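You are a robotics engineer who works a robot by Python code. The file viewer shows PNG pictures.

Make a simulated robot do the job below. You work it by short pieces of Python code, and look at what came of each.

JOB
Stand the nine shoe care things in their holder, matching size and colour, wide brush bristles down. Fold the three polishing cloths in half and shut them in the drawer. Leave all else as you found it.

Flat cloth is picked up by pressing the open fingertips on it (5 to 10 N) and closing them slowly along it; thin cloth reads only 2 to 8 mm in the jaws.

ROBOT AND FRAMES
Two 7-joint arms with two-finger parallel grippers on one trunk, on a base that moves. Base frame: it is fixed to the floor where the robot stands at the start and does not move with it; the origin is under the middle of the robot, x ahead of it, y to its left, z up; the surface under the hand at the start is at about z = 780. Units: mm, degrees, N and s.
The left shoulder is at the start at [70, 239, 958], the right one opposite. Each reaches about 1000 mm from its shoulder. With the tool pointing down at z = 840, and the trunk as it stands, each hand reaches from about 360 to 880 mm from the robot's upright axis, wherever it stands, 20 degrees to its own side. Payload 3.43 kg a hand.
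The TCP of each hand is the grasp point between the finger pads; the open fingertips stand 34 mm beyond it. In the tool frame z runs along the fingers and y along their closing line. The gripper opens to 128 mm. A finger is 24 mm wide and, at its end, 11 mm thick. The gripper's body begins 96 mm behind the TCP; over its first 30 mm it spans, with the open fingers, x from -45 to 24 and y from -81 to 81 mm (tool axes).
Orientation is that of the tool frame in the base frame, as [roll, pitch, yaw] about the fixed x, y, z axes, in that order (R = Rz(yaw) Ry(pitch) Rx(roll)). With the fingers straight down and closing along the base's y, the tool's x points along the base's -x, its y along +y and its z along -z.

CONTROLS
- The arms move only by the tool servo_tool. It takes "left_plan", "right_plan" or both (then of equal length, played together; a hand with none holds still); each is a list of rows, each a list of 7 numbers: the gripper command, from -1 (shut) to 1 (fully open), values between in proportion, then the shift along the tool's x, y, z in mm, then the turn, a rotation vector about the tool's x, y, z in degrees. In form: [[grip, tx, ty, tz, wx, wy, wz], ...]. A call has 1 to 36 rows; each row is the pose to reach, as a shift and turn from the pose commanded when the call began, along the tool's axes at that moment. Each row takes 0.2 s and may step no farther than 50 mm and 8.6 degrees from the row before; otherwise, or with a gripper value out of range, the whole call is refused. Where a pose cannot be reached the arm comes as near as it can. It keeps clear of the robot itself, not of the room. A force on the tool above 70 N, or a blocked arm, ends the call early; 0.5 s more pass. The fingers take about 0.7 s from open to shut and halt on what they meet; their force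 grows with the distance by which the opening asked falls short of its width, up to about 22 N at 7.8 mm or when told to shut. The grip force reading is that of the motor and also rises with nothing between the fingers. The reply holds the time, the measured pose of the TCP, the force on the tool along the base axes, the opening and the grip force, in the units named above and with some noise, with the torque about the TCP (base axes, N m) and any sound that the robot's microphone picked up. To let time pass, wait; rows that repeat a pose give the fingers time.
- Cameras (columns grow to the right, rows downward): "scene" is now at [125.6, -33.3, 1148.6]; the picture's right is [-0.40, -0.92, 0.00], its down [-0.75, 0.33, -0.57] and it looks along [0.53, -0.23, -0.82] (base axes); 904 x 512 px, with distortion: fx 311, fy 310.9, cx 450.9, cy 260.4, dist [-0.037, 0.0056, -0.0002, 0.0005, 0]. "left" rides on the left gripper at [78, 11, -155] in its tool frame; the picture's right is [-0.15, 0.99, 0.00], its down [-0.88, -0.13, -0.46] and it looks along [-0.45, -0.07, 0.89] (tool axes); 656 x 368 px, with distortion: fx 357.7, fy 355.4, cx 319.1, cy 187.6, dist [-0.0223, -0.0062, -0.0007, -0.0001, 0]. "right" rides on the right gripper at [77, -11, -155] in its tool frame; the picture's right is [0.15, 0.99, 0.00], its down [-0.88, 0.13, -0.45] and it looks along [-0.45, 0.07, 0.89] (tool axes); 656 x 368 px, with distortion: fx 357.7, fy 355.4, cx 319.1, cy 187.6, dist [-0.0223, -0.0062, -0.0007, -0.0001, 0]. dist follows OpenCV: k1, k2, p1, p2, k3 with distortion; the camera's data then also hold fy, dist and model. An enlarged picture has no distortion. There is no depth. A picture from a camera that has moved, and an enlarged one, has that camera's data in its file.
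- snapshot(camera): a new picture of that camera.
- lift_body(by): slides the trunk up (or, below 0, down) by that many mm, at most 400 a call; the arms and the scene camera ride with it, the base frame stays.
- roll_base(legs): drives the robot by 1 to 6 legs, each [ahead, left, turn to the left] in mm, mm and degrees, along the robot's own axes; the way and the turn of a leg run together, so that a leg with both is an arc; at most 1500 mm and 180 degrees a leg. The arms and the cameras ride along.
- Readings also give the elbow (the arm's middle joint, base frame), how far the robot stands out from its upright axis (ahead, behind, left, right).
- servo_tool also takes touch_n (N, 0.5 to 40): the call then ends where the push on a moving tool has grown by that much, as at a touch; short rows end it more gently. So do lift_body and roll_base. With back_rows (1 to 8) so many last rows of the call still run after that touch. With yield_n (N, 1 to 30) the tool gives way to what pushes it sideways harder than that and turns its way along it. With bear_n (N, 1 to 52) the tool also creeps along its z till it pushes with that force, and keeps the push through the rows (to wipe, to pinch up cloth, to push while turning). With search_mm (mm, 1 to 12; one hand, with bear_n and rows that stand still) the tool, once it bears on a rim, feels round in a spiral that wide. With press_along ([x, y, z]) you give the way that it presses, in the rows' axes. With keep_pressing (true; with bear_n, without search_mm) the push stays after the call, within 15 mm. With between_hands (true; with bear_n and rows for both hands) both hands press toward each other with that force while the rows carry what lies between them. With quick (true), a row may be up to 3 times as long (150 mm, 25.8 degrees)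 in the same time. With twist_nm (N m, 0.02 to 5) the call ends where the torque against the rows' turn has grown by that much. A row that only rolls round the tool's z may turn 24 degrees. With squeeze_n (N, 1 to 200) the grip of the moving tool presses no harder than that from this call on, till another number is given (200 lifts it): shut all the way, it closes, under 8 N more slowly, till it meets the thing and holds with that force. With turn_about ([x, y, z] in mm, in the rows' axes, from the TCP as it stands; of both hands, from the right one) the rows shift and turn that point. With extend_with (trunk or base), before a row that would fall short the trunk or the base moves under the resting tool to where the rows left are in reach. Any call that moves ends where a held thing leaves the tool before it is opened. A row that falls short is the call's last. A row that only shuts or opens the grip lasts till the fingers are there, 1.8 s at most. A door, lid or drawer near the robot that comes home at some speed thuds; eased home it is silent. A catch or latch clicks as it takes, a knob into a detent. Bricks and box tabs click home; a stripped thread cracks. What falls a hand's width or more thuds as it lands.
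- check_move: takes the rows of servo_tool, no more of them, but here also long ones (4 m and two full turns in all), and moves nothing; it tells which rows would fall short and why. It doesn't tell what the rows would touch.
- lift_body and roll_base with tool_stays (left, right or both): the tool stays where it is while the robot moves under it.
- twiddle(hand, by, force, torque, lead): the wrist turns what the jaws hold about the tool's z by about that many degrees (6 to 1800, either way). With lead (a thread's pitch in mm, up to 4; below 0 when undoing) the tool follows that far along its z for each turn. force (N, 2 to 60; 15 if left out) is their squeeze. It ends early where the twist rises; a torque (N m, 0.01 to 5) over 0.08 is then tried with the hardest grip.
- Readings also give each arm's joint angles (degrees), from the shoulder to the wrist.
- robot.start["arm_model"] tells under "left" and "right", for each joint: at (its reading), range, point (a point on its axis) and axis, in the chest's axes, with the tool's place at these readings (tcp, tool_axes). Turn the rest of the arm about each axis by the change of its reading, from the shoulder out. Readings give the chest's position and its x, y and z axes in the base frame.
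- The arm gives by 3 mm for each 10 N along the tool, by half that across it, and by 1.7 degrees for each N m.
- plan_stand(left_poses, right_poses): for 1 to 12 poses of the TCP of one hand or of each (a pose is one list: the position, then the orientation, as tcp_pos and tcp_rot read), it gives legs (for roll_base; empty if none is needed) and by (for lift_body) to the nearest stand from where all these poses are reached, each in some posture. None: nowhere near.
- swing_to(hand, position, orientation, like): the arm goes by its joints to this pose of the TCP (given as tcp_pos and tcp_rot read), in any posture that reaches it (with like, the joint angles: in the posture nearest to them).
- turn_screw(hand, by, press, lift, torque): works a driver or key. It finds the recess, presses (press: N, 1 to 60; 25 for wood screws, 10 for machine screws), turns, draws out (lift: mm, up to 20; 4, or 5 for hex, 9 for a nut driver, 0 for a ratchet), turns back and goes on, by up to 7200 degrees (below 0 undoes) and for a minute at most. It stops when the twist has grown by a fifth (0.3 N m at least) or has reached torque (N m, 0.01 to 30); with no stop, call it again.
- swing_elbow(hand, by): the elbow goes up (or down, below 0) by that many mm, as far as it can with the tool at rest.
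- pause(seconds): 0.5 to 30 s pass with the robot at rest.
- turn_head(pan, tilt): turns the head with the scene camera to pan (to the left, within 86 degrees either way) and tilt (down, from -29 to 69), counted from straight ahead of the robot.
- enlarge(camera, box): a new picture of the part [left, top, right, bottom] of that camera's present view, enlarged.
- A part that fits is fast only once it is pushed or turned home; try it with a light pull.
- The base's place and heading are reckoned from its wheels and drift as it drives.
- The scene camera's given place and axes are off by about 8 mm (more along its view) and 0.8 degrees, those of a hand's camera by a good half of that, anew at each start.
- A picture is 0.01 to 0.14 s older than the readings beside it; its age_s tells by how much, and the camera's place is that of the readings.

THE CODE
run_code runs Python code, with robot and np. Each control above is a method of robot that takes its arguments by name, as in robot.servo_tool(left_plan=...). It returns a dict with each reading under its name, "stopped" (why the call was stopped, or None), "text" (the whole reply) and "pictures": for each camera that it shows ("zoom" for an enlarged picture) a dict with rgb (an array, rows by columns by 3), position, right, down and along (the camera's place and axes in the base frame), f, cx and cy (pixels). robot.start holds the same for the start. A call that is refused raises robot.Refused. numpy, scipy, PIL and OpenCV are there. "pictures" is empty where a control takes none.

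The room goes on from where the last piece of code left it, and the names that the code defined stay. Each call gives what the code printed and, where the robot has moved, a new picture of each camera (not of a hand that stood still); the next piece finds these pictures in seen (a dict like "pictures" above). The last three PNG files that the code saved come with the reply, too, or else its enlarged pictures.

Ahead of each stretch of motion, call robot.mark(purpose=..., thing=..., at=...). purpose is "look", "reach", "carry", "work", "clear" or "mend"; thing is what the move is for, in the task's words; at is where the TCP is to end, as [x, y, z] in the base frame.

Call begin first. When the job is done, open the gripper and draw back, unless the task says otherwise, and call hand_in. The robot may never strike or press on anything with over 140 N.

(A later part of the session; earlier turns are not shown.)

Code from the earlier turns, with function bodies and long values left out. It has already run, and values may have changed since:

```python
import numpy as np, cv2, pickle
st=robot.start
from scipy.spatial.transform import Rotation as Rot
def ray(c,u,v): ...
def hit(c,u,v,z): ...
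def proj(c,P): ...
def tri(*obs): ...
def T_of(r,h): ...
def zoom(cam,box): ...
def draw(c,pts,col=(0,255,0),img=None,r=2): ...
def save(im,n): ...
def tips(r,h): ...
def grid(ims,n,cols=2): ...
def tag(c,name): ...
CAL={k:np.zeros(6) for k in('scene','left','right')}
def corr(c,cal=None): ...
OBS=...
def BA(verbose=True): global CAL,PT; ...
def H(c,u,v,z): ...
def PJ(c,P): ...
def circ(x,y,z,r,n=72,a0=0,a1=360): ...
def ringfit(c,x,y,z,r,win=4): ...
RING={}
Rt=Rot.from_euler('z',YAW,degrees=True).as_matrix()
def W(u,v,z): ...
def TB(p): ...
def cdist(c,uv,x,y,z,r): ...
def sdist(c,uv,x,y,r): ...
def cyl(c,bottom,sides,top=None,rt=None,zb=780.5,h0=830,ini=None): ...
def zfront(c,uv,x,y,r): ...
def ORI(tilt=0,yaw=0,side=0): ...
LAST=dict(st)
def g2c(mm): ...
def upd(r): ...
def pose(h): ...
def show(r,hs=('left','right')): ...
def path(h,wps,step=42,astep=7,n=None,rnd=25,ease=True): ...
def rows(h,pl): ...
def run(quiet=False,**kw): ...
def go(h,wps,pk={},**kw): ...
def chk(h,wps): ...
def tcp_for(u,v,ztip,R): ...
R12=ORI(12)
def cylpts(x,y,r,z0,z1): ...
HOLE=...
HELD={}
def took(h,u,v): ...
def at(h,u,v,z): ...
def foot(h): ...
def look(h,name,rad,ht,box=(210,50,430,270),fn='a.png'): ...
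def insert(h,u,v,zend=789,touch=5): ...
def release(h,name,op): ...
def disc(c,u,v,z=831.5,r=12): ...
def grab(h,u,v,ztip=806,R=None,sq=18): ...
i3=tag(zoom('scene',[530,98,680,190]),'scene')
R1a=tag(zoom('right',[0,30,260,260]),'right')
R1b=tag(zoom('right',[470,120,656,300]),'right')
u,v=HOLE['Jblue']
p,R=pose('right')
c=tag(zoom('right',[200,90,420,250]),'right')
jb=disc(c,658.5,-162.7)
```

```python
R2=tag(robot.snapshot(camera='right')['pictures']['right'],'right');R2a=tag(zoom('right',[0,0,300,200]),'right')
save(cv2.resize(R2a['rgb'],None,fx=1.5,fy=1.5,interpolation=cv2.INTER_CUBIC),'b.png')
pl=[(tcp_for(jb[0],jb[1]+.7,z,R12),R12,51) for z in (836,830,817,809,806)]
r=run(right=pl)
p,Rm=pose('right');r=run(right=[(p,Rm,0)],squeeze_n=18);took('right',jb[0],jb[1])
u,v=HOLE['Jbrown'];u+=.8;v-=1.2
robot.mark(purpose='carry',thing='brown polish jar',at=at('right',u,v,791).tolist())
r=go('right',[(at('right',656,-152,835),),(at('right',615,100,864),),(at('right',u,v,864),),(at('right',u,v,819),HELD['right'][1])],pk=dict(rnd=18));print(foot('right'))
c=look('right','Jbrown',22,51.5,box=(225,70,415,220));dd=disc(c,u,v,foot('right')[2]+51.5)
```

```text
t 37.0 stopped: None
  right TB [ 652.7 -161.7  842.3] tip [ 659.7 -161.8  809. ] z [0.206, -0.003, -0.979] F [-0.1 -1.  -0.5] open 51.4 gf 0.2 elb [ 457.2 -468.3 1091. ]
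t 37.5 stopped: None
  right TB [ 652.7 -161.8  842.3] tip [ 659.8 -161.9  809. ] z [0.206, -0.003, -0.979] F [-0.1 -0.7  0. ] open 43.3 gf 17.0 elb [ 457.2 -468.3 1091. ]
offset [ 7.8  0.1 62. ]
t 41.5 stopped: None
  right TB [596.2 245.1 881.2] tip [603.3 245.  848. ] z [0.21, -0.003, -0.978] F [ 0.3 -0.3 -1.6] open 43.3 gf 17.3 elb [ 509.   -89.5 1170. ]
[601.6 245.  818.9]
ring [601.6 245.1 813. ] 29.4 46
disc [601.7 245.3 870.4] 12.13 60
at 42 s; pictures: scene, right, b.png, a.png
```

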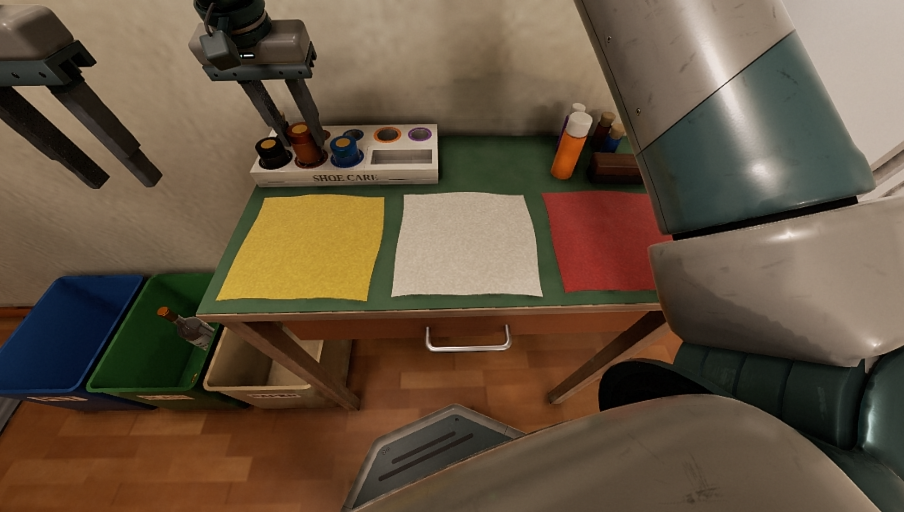

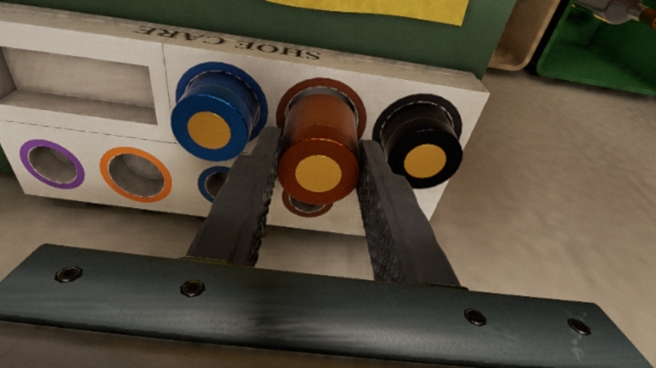

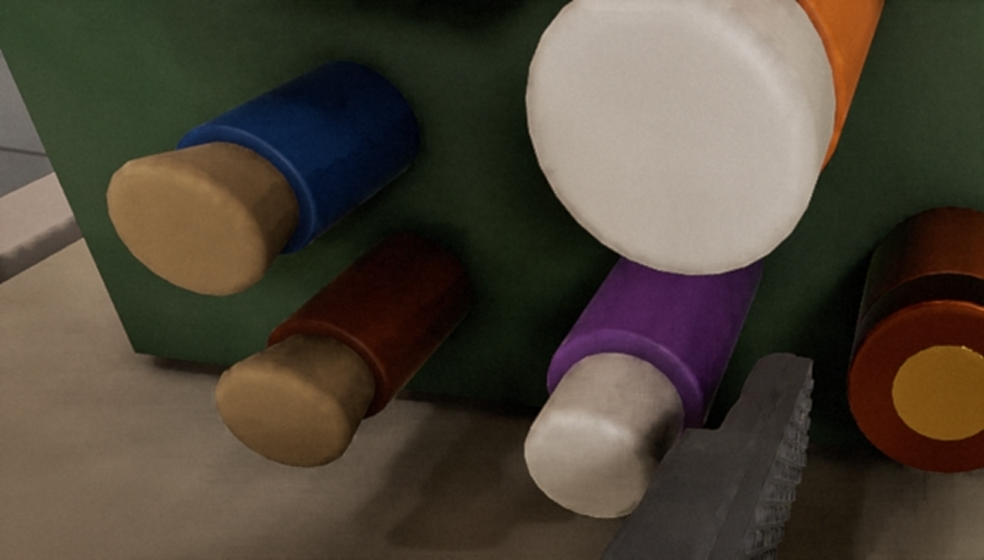

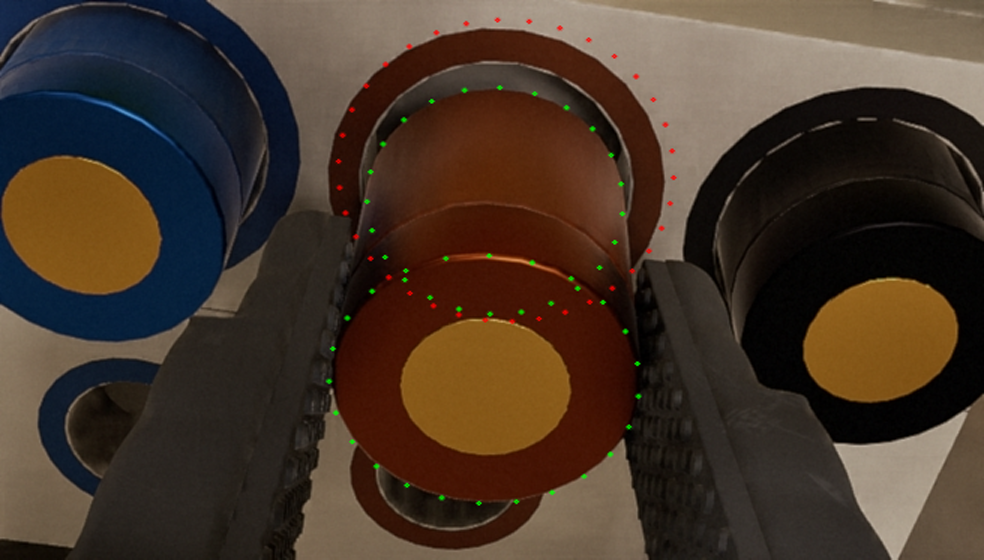

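```python
r=insert('right',601.0,245.0)
assert foot('right')[2]<795
release('right','brown polish jar',51)
robot.mark(purpose='reach',thing='orange spray',at=tcp_for(591,-205.2,825,R12).tolist())
p,R=pose('right')
r=go('right',[(p+[0,0,45],R12,51),(tcp_for(589,-100,908,R12),R12,56),(tcp_for(589,-205.2,908,R12),R12,56),(tcp_for(589,-205.2,893,R12),R12,56)],pk=dict(rnd=18))
c=tag(zoom('right',[200,50,440,230]),'right');R3=tag(robot.snapshot(camera='right')['pictures']['right'],'right')
x,y=W(591,-205.3,0)[:2]
im=draw(corr(c),cylpts(x,y,18.8,780,865.7),r=1);im=draw(corr(c),circ(x,y,890,16.8,24),img=im,r=1,col=(0,0,255));save(cv2.resize(im,None,fx=1.5,fy=1.5,interpolation=cv2.INTER_CUBIC),'a.png')
```

```text
t 43.7 stopped: stopped in row 7 (right hand): the force on the tool changed by as much as was asked; the commanded pose now lies on the row's line, as far along as the tool got
  right TB [596.2 245.3 855.1] tip [603.3 245.1 821.9] z [0.21, -0.003, -0.978] F [ 0.3 -0.6 -0.3] open 43.3 gf 16.5 elb [ 515.4  -87.1 1157. ]
foot [601.6 245.2 792.8]
t 48.3 stopped: None
  right TB [ 584.6 -205.3  928.3] tip [ 591.6 -205.3  895. ] z [0.204, 0.001, -0.979] F [ 0.4 -0.9 -0.6] open 54.4 gf 0.1 elb [ 408.3 -513.8 1096. ]
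at 48 s; pictures: scene, right, a.png
```

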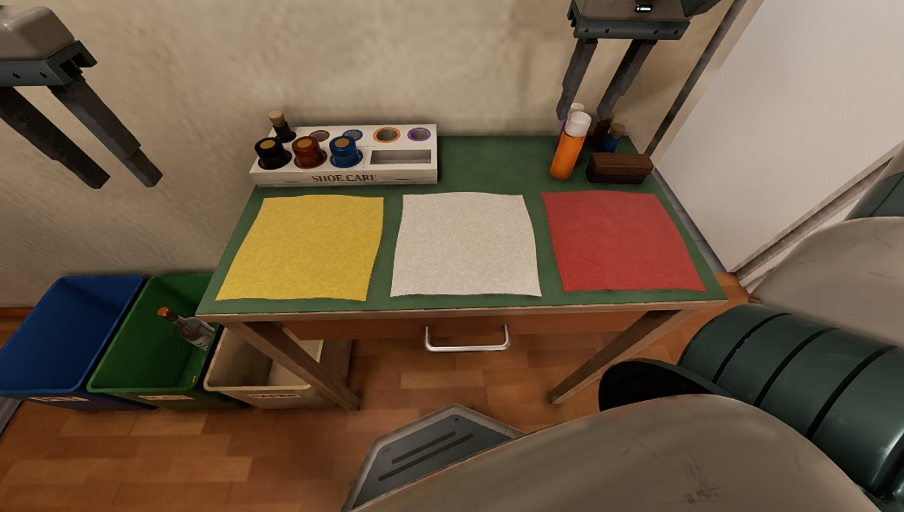

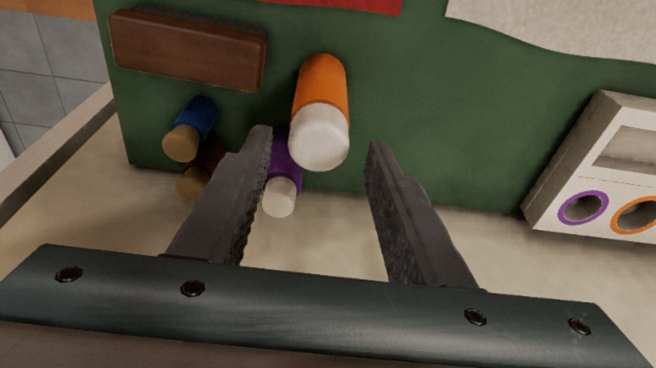

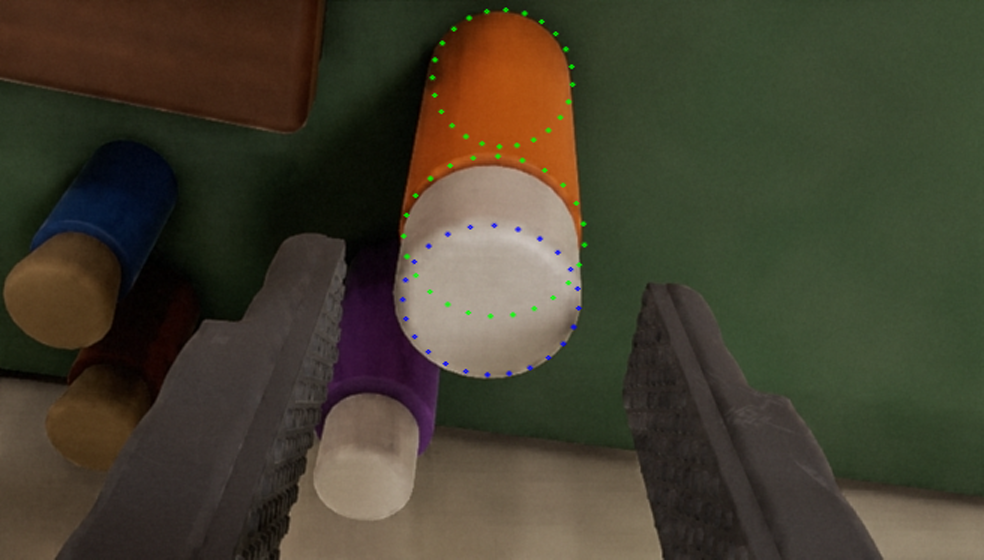

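```python
R3a=tag(zoom('right',[90,0,300,120]),'right');save(cv2.resize(R3a['rgb'],None,fx=1.5,fy=1.5,interpolation=cv2.INTER_CUBIC),'b.png')
def grab(h,u,v,ztip=806,R=None,sq=18,du=0):
    R=R12 if R is None else R
    pl=path(h,[(tcp_for(u+du,v,ztip,R),R)],step=28);run(quiet=True,**{h:pl})
    p,Rm=pose(h);r=run(**{h:[(p,Rm,0)]},squeeze_n=sq);took(h,u,v);return r
def took(h,u,v):
    p,R=pose(h);o=R.T@(W(u,v,780)-p);ax=R.T@[0,0,1.]
    c=o+ax*((24-o[2])/ax[2]); o[1]-=c[1]
    HELD[h]=(o,R);print('offset',o)
grab('right',591.3,-205.6,828,du=2)
u,v=HOLE['orange'];u+=.8;v-=1.0
robot.mark(purpose='carry',thing='orange spray',at=at('right',u,v,791).tolist())
r=go('right',[(at('right',592,-195,832),),(at('right',u,v,838),),(at('right',u,v,819),HELD['right'][1])],pk=dict(rnd=18));print(foot('right'))
c=look('right','orange',18.8,85.7,box=(225,60,415,220))
```

```text
t 50.7 stopped: None
  right TB [ 588.5 -205.6  863.5] tip [ 595.5 -205.6  830.2] z [0.206, -0.001, -0.979] F [ 0.6 -0.1 -1.1] open 37.0 gf 17.2 elb [ 412.6 -519.6 1071. ]
offset [14.4  0.  82.3]
t 53.2 stopped: stopped in row 11 (right hand): the arm was blocked; the commanded pose is now the measured one
  right TB [651.7  76.9 920.2] tip [658.6  76.6 886.9] z [0.203, -0.007, -0.979] F [ 0.7 -0.1 -1.6] open 37.0 gf 17.2 elb [ 516.7 -249.4 1178. ]
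[654.3  76.3 836.7]
ring [667.7 117.1 813. ] 26.3 46
at 53 s; pictures: scene, right, b.png, a.png
```

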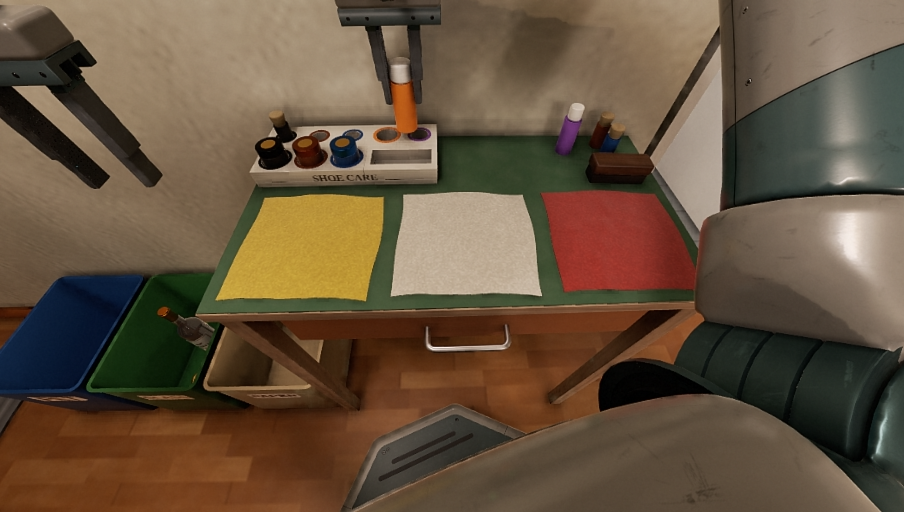

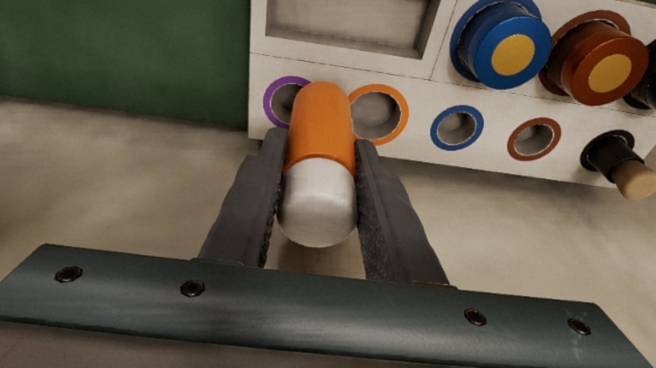

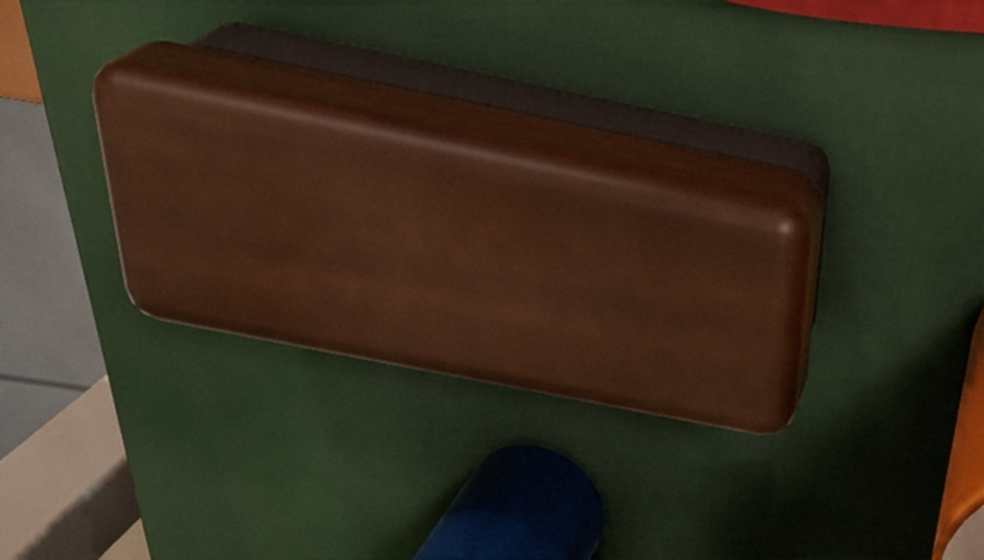

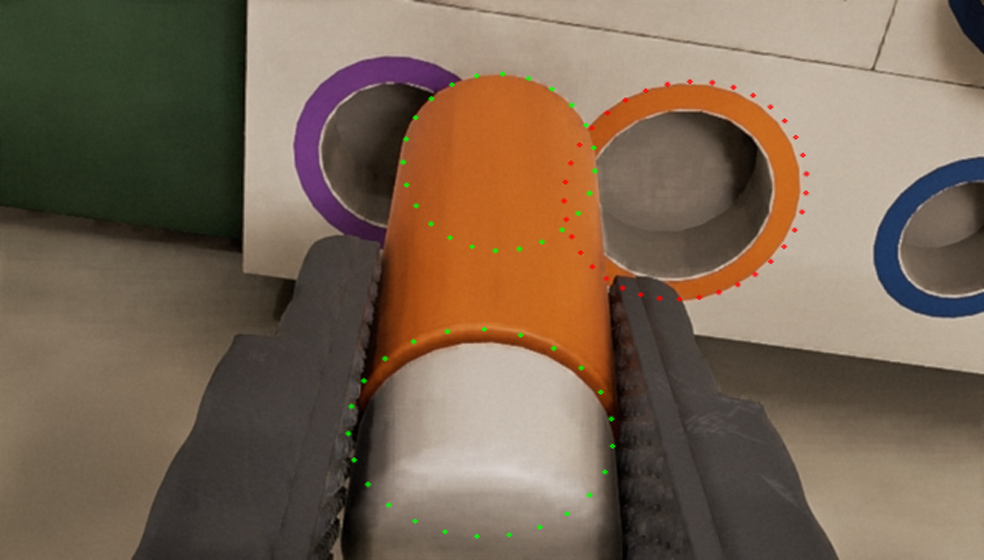

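```python
print(r['text'])
def fk(h,rd):
    m=st['arm_model'][h];q=np.array(rd[h+'_joint angles'])-m['at'];P=np.array(m['point']+[m['tcp']],float);A=np.array(m['axis'],float)
    for i in range(7):
        Rj=Rot.from_rotvec(A[i]/np.linalg.norm(A[i])*np.radians(q[i])).as_matrix();P[i+1:]=(P[i+1:]-P[i])@Rj.T+P[i];A[i+1:]=A[i+1:]@Rj.T
    C=np.array(rd['chest axes']).T;return (P@C.T+rd['chest position'])@Rt,(A@C.T)@Rt
P,A=fk('right',r);print(P);print(A.round(2).tolist())
robot.mark(purpose='look',thing='what blocked the right arm',at=pose('right')[0].tolist())
rh=upd(robot.turn_head(pan=-21,tilt=15))
```

```text
time_s: 53.2
left_tcp_pos: [570.4, 231.9, 929.5]
left_tcp_rot: [-179.8, -0.1, 158.9]
left_wrist_force: [0.2, -0.4, 0.2]
left_wrist_torque: [0.08, 0.05, 0.0]
left_opening: 59.9
left_finger_force: 0.1
left_joint angles: [110.9, 42.3, -87.1, 101.4, 109.0, -103.1, 40.6]
left_elbow: [386.0, 504.0, 1080.0]
right_tcp_pos: [636.0, -161.8, 920.2]
right_tcp_rot: [-179.6, 11.7, 158.9]
right_wrist_force: [0.6, -0.3, -1.6]
right_wrist_torque: [0.03, 0.07, 0.01]
right_opening: 37.0
right_finger_force: 17.2
right_joint angles: [126.2, 28.6, -113.5, 96.5, -71.1, 81.5, -97.9]
right_elbow: [393.0, -418.0, 1178.0]
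right joints allow a turn about the tool's z of: [280.0, -70.0]
the right wrist leant on something, up to 25 N
trunk travel left (down, up): [-438.0, 502.0]
robot x, y, heading: [-0.1, 0.9, 0.0]
stands out: [660.0, 300.0, 580.0, 500.0]
chest position: [3.1, 0.2, 957.4]
chest axes: [[1.0, 0.0, -0.0033], [0.0, 1.0, -0.0002], [0.0033, 0.0002, 1.0]]
head pan, tilt: [-23.7, 54.7]
stops so far: 1
stopped in row 11 (right hand): the arm was blocked; the commanded pose is now the measured one
[[ 123.2 -125.9  958. ]
 [ 150.5 -197.   958.1]
 [ 257.5 -221.6 1024.8]
 [ 515.7 -247.9 1178.5]
 [ 561.7 -145.1 1182. ]
 [ 599.7   78.9 1154. ]
 [ 611.    78.4 1100.2]
 [ 648.4   77.3  923. ]]
[[0.36, -0.93, 0.0], [0.55, 0.21, -0.81], [0.83, -0.19, 0.52], [-0.49, 0.19, 0.85], [0.17, 0.98, -0.12], [-0.97, 0.14, -0.21], [0.21, -0.01, -0.98]]
at 55 s; pictures: scene
```

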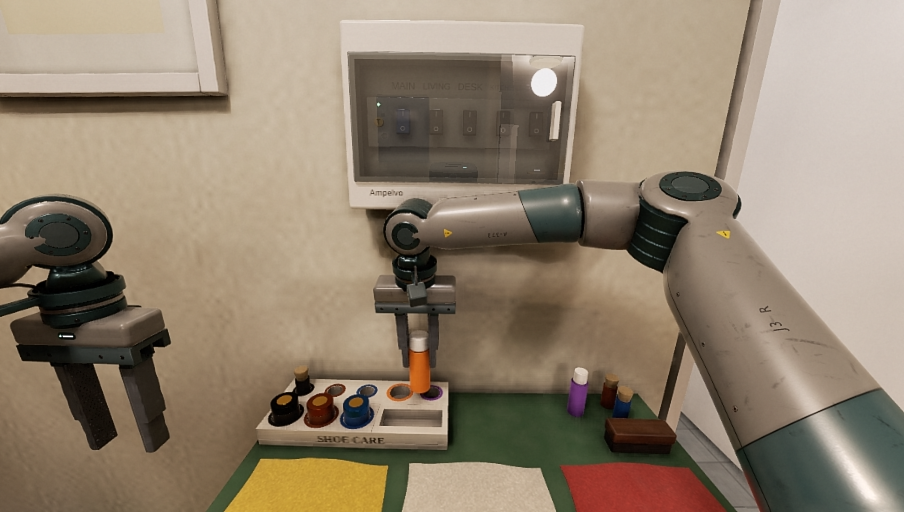

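```python
S4=tag(rh['pictures']['scene'],'scene') if 'scene' in rh['pictures'] else tag(robot.snapshot(camera='scene')['pictures']['scene'],'scene')
b1=tag(zoom('scene',[320,150,620,320]),'scene');b2=tag(zoom('scene',[300,10,660,220]),'scene')
def HU(c,uv,U):
    o,d=ray(corr(c),*uv);o=TB(o);d=TB(d);return o+d*(U-o[0])/d[0]
for U in (625,640,655):
    print(U,[HU(S4,p,U) for p in [(349,208),(341,20),(584,25),(570,200)]])
print('picture',HU(S4,(228,96),700),HU(S4,(0,96),700))
save(draw(corr(b1),P@Rt.T),'a.png');save(b2['rgb'],'b.png')
```

```text
625 [array([ 625. ,  179.7, 1173.8]), array([ 625. ,  176.1, 1423.7]), array([ 625. , -148.2, 1422.9]), array([ 625. , -153.6, 1191.6])]
640 [array([ 640. ,  184.7, 1172.3]), array([ 640. ,  180.9, 1430.1]), array([ 640. , -153.7, 1429.3]), array([ 640. , -159.3, 1190.7])]
655 [array([ 655. ,  189.6, 1170.8]), array([ 655. ,  185.8, 1436.5]), array([ 655. , -159.1, 1435.7]), array([ 655. , -164.9, 1189.7])]
picture [ 700.   394.7 1347.1] [ 700.   794.5 1349.1]
at 55 s; pictures: a.png, b.png
```

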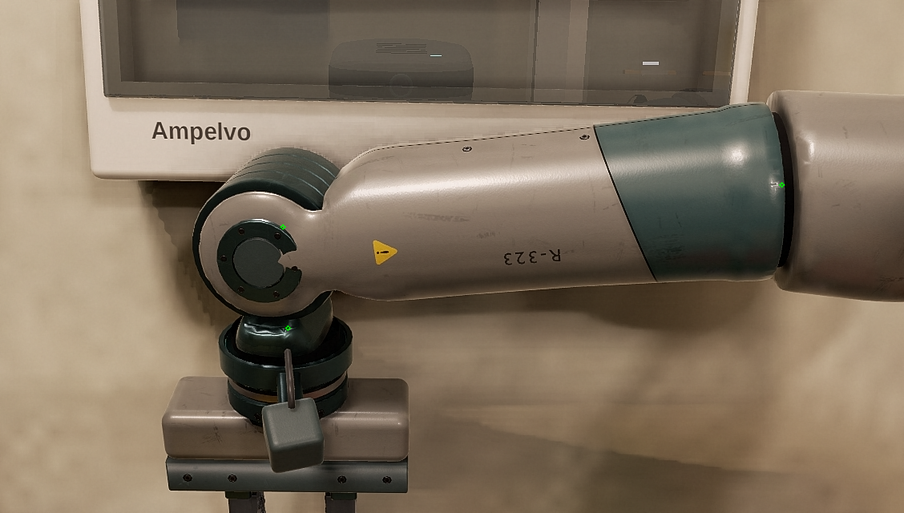

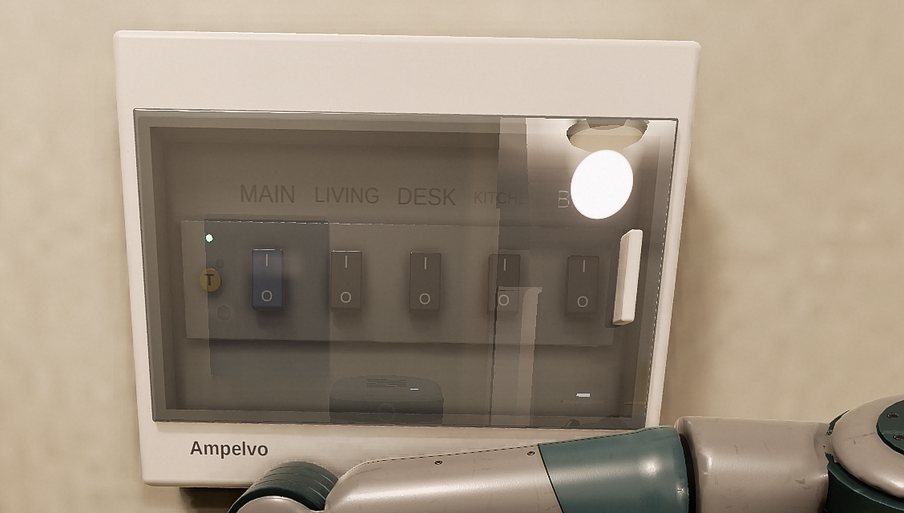

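```python
KNOWN=('time_s','left_','right_','trunk travel','robot x','stands out','chest ','head pan','right joints allow','left joints allow','stops so far','stopped in')
_show=show
def upd(r):
    LAST.update({k:v for k,v in r.items() if k not in('pictures',)})
    for l in r['text'].split('\n'):
        if l and not l.startswith(KNOWN): print('  !!',l)
    return r
def boxgap(p,R):
    w=TB(p-236*R[:,2]);Rb=Rt.T@R
    if w[1]>185+60+15 and False: return 999
    E=np.array([[649.6,w[1],z] for z in np.arange(1172,1430,5.)]+[[u,w[1],1172] for u in np.arange(649.6,720,5.)])
    q=(E-w)@Rb;dx=np.abs(q[:,0])-50;dz=np.abs(q[:,2])-44
    d=np.where((dx>0)&(dz>0),np.hypot(dx,dz),np.maximum(dx,dz)).min()
    dv=max(w[1]-44-187,-165-(w[1]+44))
    return round(float(max(d,dv) if min(d,dv)<0 else np.hypot(d,dv)),0)
def at2(h,u,v,z,R): return W(u,v,z)-R@HELD[h][0]
print('now',boxgap(*pose('right')))
Ra=ORI(16.3)
pl=path('right',[(at2('right',653,84,833,ORI(15)),ORI(15)),(at2('right',667.9,117.1,828,Ra),Ra),(at2('right',667.9,117.1,819,Ra),Ra)],step=18,rnd=10)
print([boxgap(p,R) for p,R,g in pl])
robot.mark(purpose='mend',thing='orange spray, wrist clear of the fuse box',at=pl[-1][0].tolist())
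r=run(right=pl);print(foot('right'))
c=look('right','orange',18.8,0,box=(225,50,415,200))
```

```text
now -1.0
[14.0, 18.0, 16.0, 16.0, 17.0]
  !! the right wrist leant on something, up to 6 N
t 56.8 stopped: None
  right TB [660.4 113.9 900.7] tip [669.9 114.  868.1] z [0.279, 0.003, -0.96] F [ 0.1  0.  -2. ] open 37.0 gf 17.2 elb [ 522.5 -217.2 1173. ]
[669.5 114.2 817.6]
ring [668. 117. 813.] 26.4 50
at 57 s; pictures: scene, right, a.png
```

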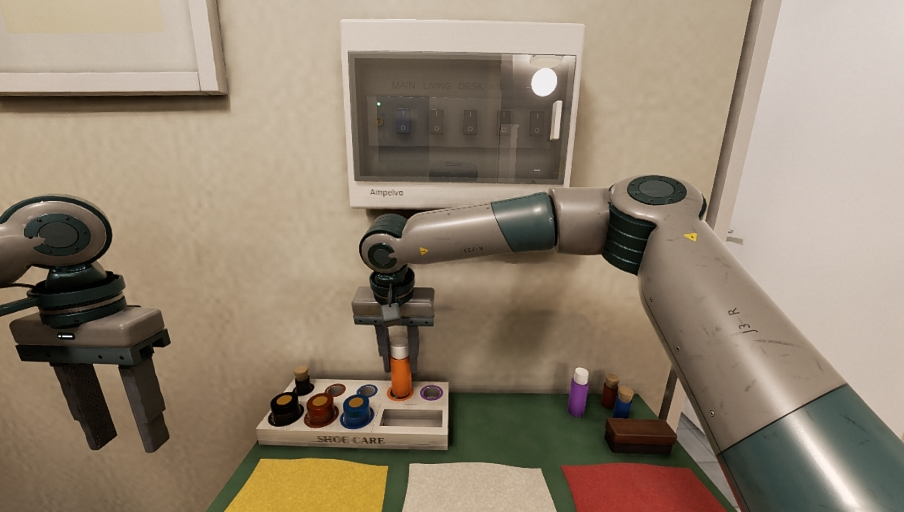

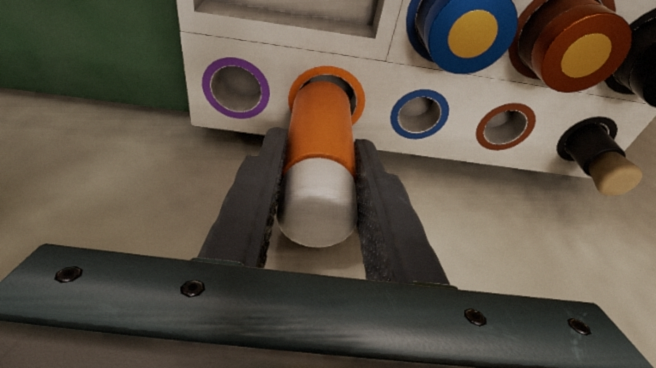

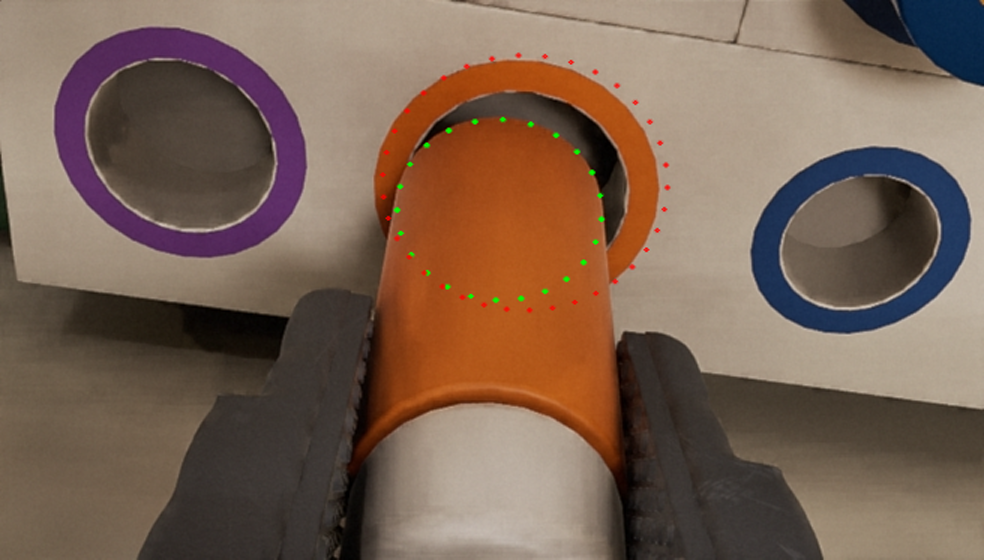

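```python
robot.mark(purpose='carry',thing='orange spray',at=at2('right',667.8,117,792,ORI(14)).tolist())
pl=[(at2('right',667.6,117.0,z,ORI(t)),ORI(t),0) for z,t in [(817,16.3),(815.5,16.3),(811,16.2),(806,15.6),(801,15),(796,14.4),(792.5,14),(789,14)]]
print([boxgap(p,R) for p,R,g in pl])
r=run(right=pl,touch_n=5);print(foot('right'),boxgap(*pose('right')))
```

```text
[18.0, 18.0, 19.0, 17.0, 14.0, 13.0, 14.0, 17.0]
t 59.1 stopped: stopped in row 8 (right hand): the force on the tool changed by as much as was asked; the commanded pose now lies on the row's line, as far along as the tool got
  right TB [661.6 117.6 877.1] tip [670.  117.5 844.2] z [0.247, -0.003, -0.969] F [ 0.4 -0.6 -0.1] open 37.0 gf 17.4 elb [ 528.6 -210.6 1161. ]
[667.9 117.3 793.8] 14.0
at 59 s; pictures: scene, right
```

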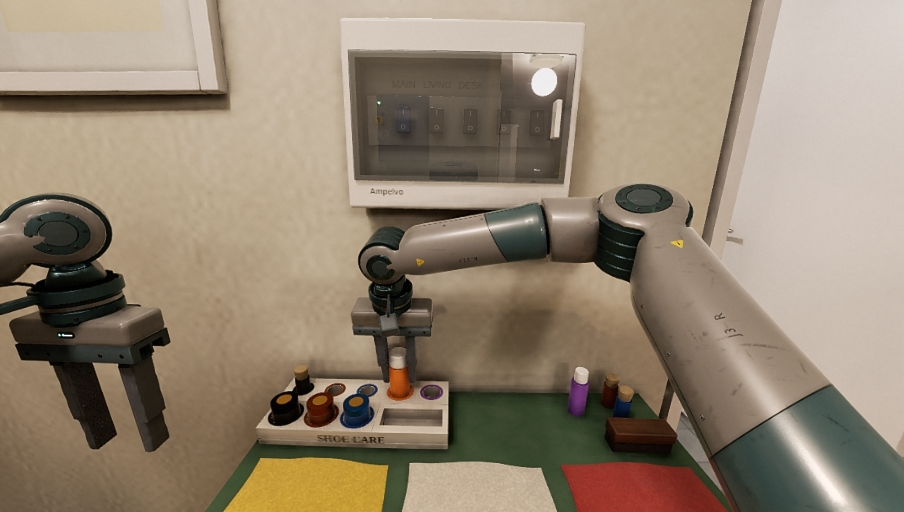

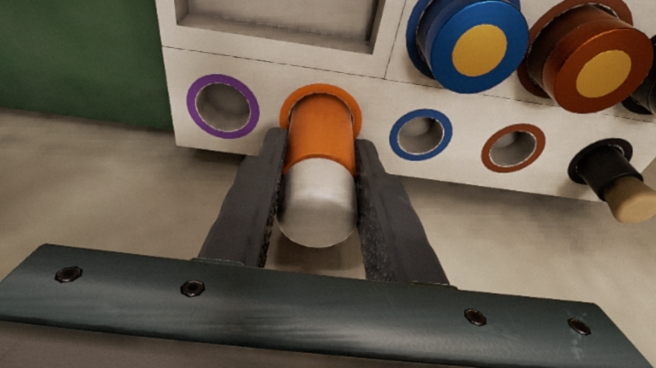

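```python
R24=ORI(24)
release('right','orange spray',52)
def tipat(u,v,z,R): return W(u,v,z)-34*R[:,2]
robot.mark(purpose='reach',thing='purple bottle',at=tcp_for(657.5,-225,815,R24).tolist())
pl=path('right',[(tipat(618,117,868,R24),R24,52),(tcp_for(615,0,882,R24),R24,50),(tcp_for(640,-224.8,886,R24),R24,50),(tcp_for(657.5,-224.8,872,R24),R24,50)],rnd=15)
print([boxgap(p,R) for p,R,g in pl])
r=run(right=pl)
upd(robot.turn_head(pan=-21,tilt=50))
c=tag(zoom('right',[200,50,440,230]),'right');R4=tag(robot.snapshot(camera='right')['pictures']['right'],'right')
x,y=W(657.5,-225,0)[:2]
im=draw(corr(c),cylpts(x,y,15.3,780,850),r=1);im=draw(corr(c),circ(x,y,872,11.5,24),img=im,r=1,col=(0,0,255));save(cv2.resize(im,None,fx=1.5,fy=1.5,interpolation=cv2.INTER_CUBIC),'a.png')
```

```text
[41.0, 94.0, 100.0, 97.0, 93.0, 89.0, 85.0, 80.0, 76.0, 71.0, 66.0, 61.0]
t 63.6 stopped: None
  right TB [ 649.1 -224.2  908.4] tip [ 662.8 -224.1  877.3] z [0.405, 0.002, -0.914] F [-0.5 -0.9 -1.2] open 48.8 gf 0.0 elb [ 404.4 -526.  1073. ]
at 65 s; pictures: scene, right, a.png
```

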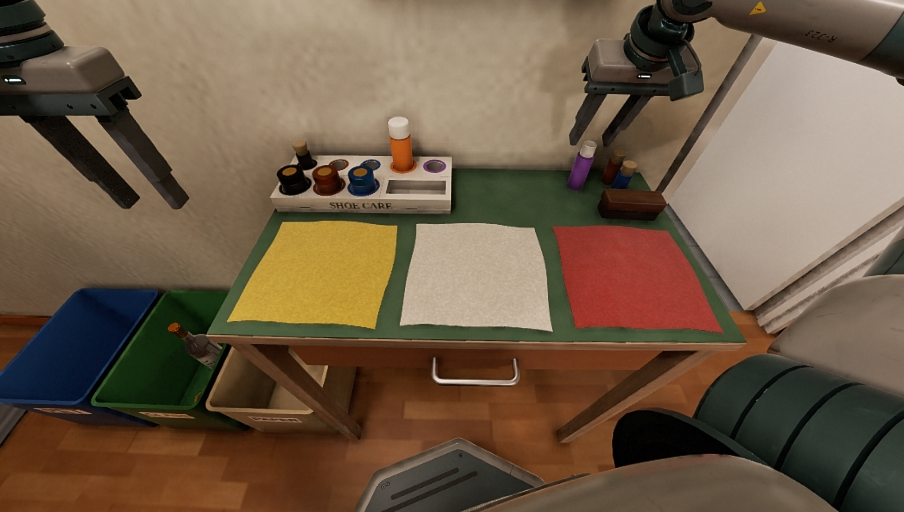

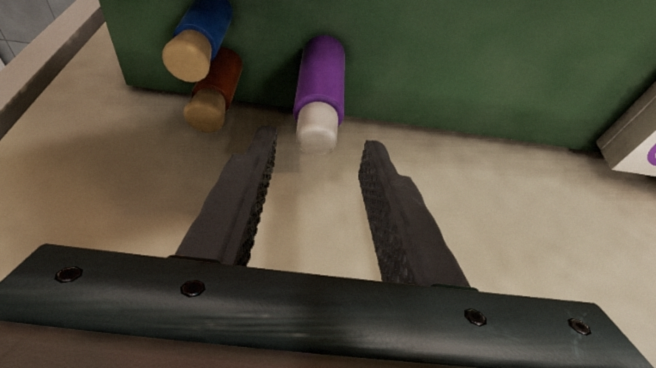

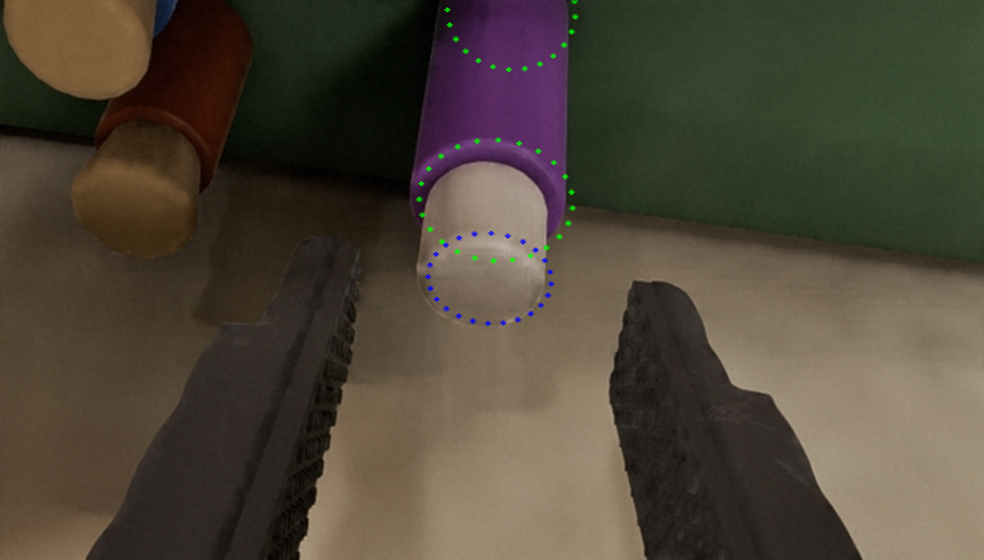

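```python
R4a=tag(zoom('right',[150,0,370,160]),'right');i4=tag(zoom('scene',[545,130,695,225]),'scene')
def ov(c,items,s=1.5):
    im=cv2.resize(c['rgb'],None,fx=s,fy=s,interpolation=cv2.INTER_CUBIC);cc=corr(c)
    for pts,col in items:
        for q in (proj(cc,pts)+.5)*s-.5:
            if np.all(np.abs(q)<5000): cv2.circle(im,(int(round(q[0]*16)),int(round(q[1]*16))),20,col,-1,cv2.LINE_AA,4)
    return im
def cy(u,v,r,*zs): x,y=W(u,v,0)[:2];return np.vstack([circ(x,y,z,r,20) for z in zs])
def box(u,v,hu,hv,*zs,n=6):
    return np.array([W(u+a,v+b,z) for z in zs for a,b in [(s*hu,t) for s in(-1,1) for t in np.linspace(-hv,hv,2*n)]+[(t,s*hv) for s in(-1,1) for t in np.linspace(-hu,hu,n)]])
G=(0,255,0);B=(0,200,255)
it=[(cy(657.5,-226.4,15.3,780,850),G),(cy(657.5,-226.4,11.5,872),B),(cy(637.3,-305.5,13,780,827,845.5),G),(cy(677.3,-299,13,780,827,845.5),B),(box(575,-305,18,51,800,818),G)]
save(ov(R4a,it,2),'a.png');save(ov(i4,it,1.4),'b.png');save(ov(R3a,it,1.5),'c.png')
```

```text
at 65 s; pictures: a.png, b.png, c.png
```

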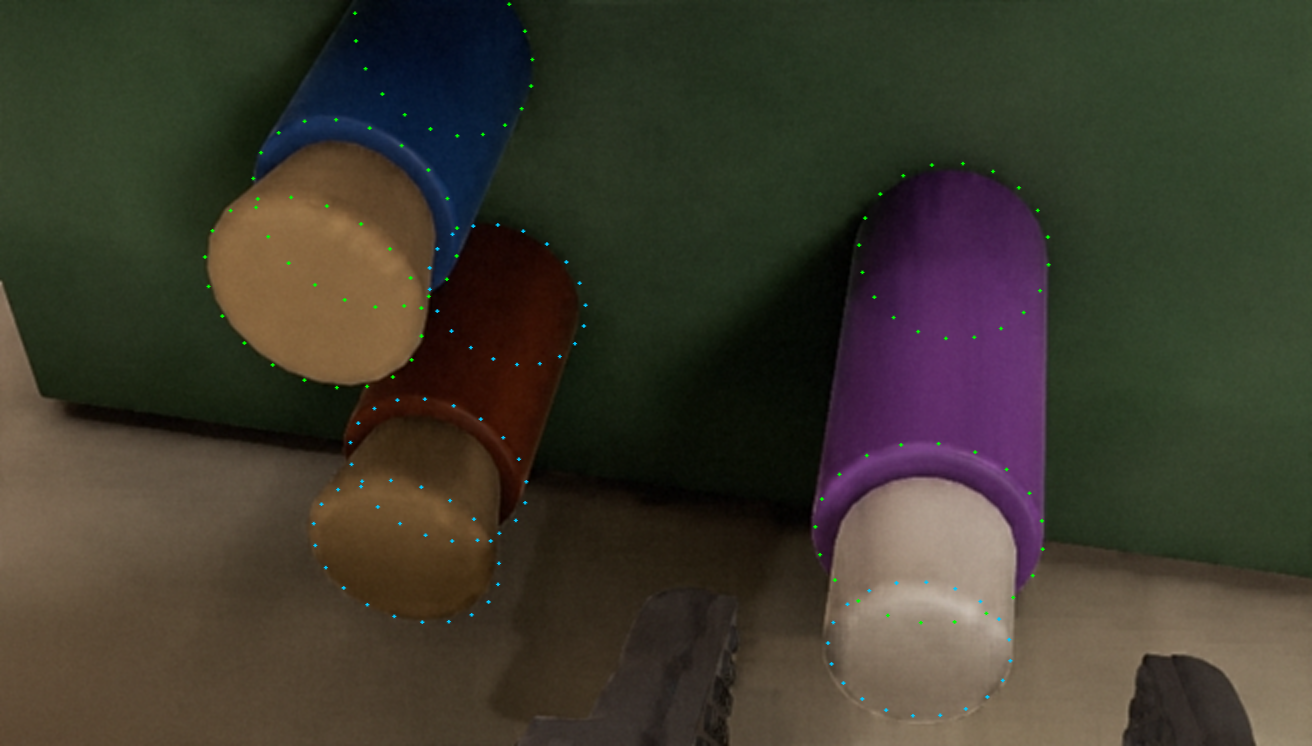

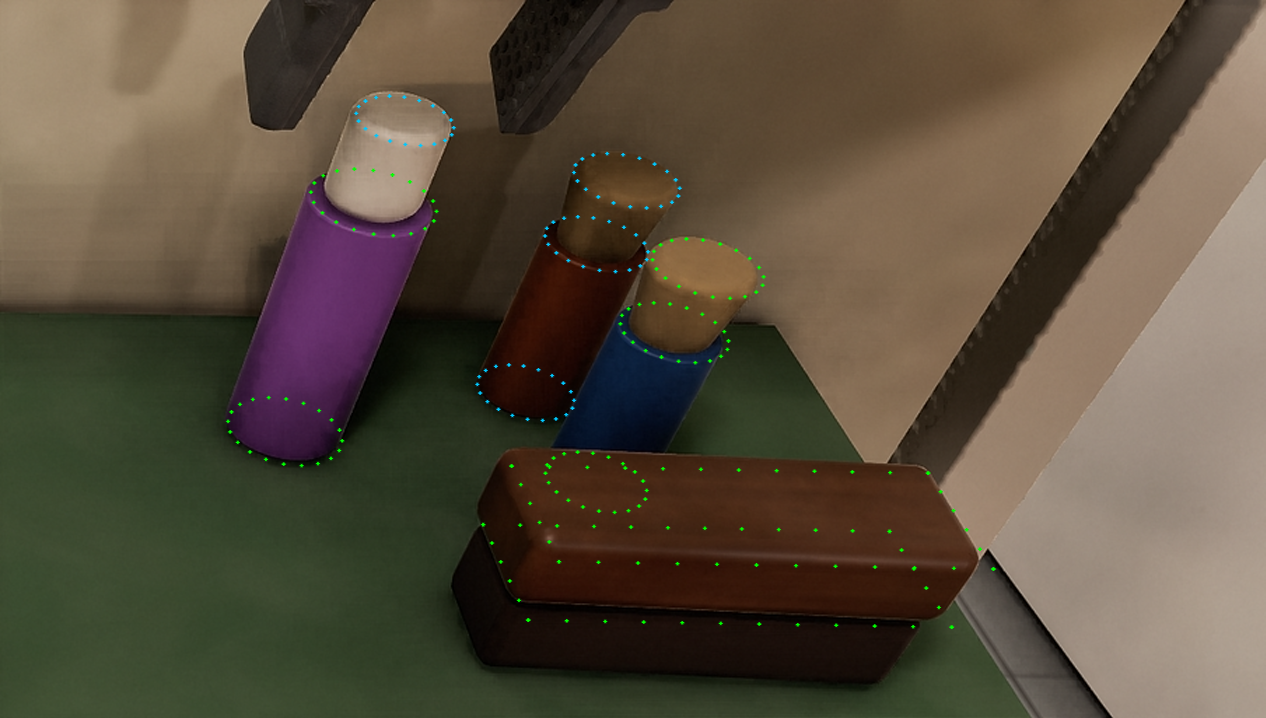

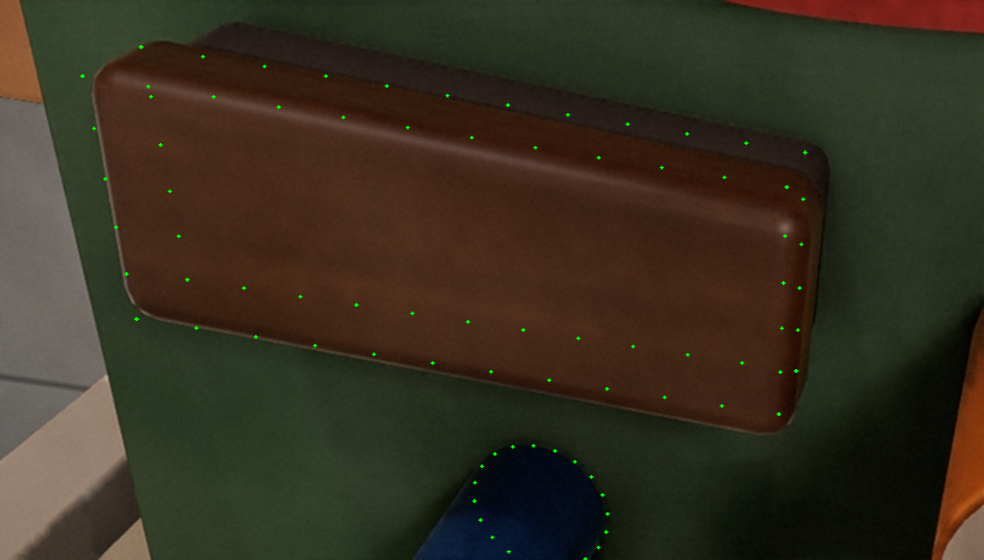

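```python
grab('right',657.8,-226.4,818,R=R24,du=1)
u,v=HOLE['purple'];u+=.8;v-=1.2
robot.mark(purpose='carry',thing='purple bottle',at=at('right',u,v,791).tolist())
pl=path('right',[(at('right',655,-215,830),),(at('right',u,v,836),),(at('right',u,v,819),HELD['right'][1])],rnd=16)
print([boxgap(p,R) for p,R,g in pl]);r=run(right=pl);print(foot('right'))
c=look('right','purple',15.3,70,box=(225,50,415,200))
```

```text
t 67.7 stopped: None
  right TB [ 649.1 -227.   853.9] tip [ 662.7 -227.1  822.8] z [0.402, -0.004, -0.916] F [-0.3 -0.2 -0.8] open 30.0 gf 17.4 elb [ 406.5 -531.6 1049. ]
offset [21.7  0.2 71.2]
[73.0, 61.0, 59.0, 56.0, 54.0, 52.0, 50.0, 48.0, 49.0, 54.0]
t 70.8 stopped: None
  right TB [659.3  55.9 893. ] tip [672.9  55.7 861.8] z [0.4, -0.006, -0.916] F [-0.4 -1.1 -2.7] open 30.0 gf 16.8 elb [ 516.9 -275.1 1168. ]
[667.9  55.7 819.1]
ring [668.6  56.1 813. ] 22.9 52
at 71 s; pictures: scene, right, a.png
```

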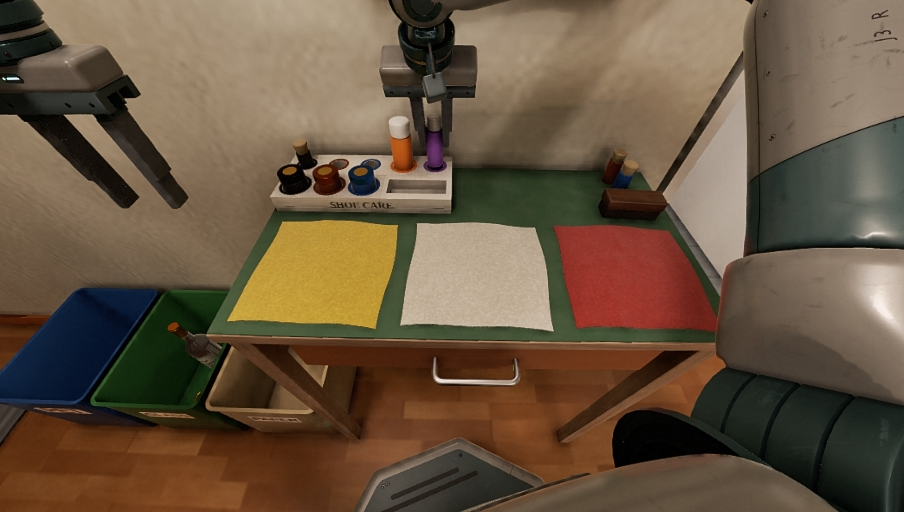

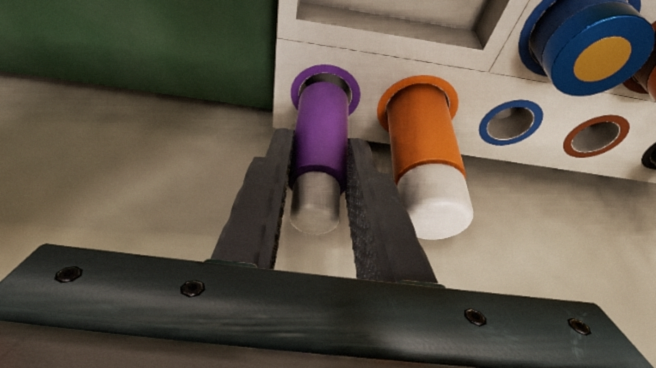

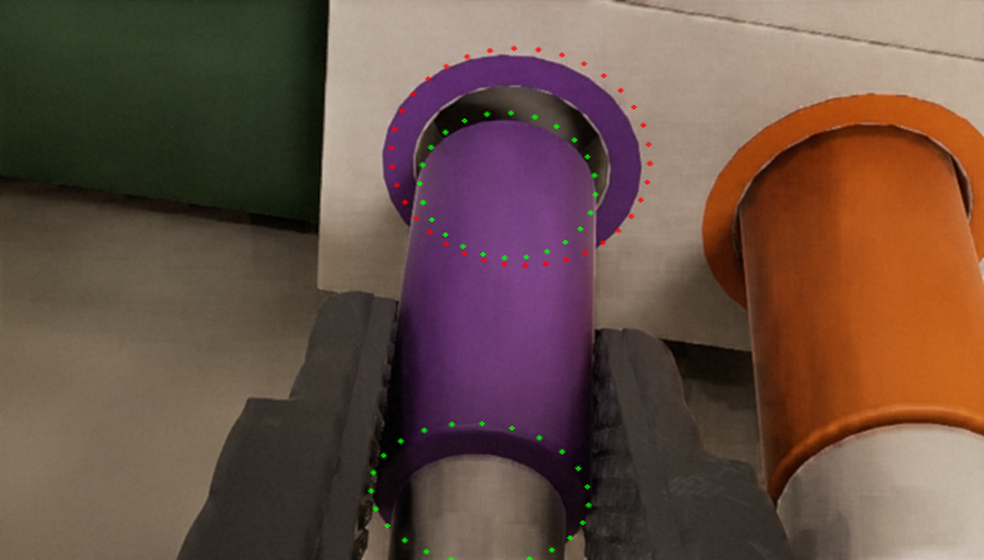

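```python
r=insert('right',667.6,56.3)
assert foot('right')[2]<795.5
release('right','purple bottle',42)
R8=ORI(8)
robot.mark(purpose='reach',thing='wide brush',at=tcp_for(577,-304,805,R8).tolist())
pl=path('right',[(tipat(615,56,862,R24),R24,42),(tipat(585,-20,862,ORI(19)),ORI(19),70),(tcp_for(577,-304,858,R8),R8,126),(tcp_for(577,-304,835,R8),R8,126)],rnd=18)
print([boxgap(p,R) for p,R,g in pl]);r=run(right=pl)
R5=tag(zoom('right',[170,50,470,230]),'right');i5=tag(zoom('scene',[565,150,705,235]),'scene')
it=[(box(577,-304,18,51,802,820),G)]
save(ov(R5,it,1.7),'a.png');save(ov(i5,it,1.2),'b.png')
```

```text
t 73.0 stopped: stopped in row 7 (right hand): the force on the tool changed by as much as was asked; the commanded pose now lies on the row's line, as far along as the tool got
  right TB [658.3  55.9 866.7] tip [672.1  55.9 835.6] z [0.407, -0.002, -0.914] F [ 0.5 -0.2 -0.9] open 30.0 gf 17.2 elb [ 524.5 -275.3 1155. ]
foot [667.4  56.  792.9]
[77.0, 101.0, 109.0, 111.0, 108.0, 101.0, 95.0, 88.0, 81.0, 83.0, 102.0, 115.0, 117.0]
t 77.2 stopped: None
  right TB [ 574.  -303.3  870.1] tip [ 578.8 -303.3  836.4] z [0.141, 0.0, -0.99] F [ 0.5 -1.4 -0.2] open 126.2 gf 0.0 elb [ 357.7 -571.8 1004. ]
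at 77 s; pictures: scene, right, a.png, b.png
```

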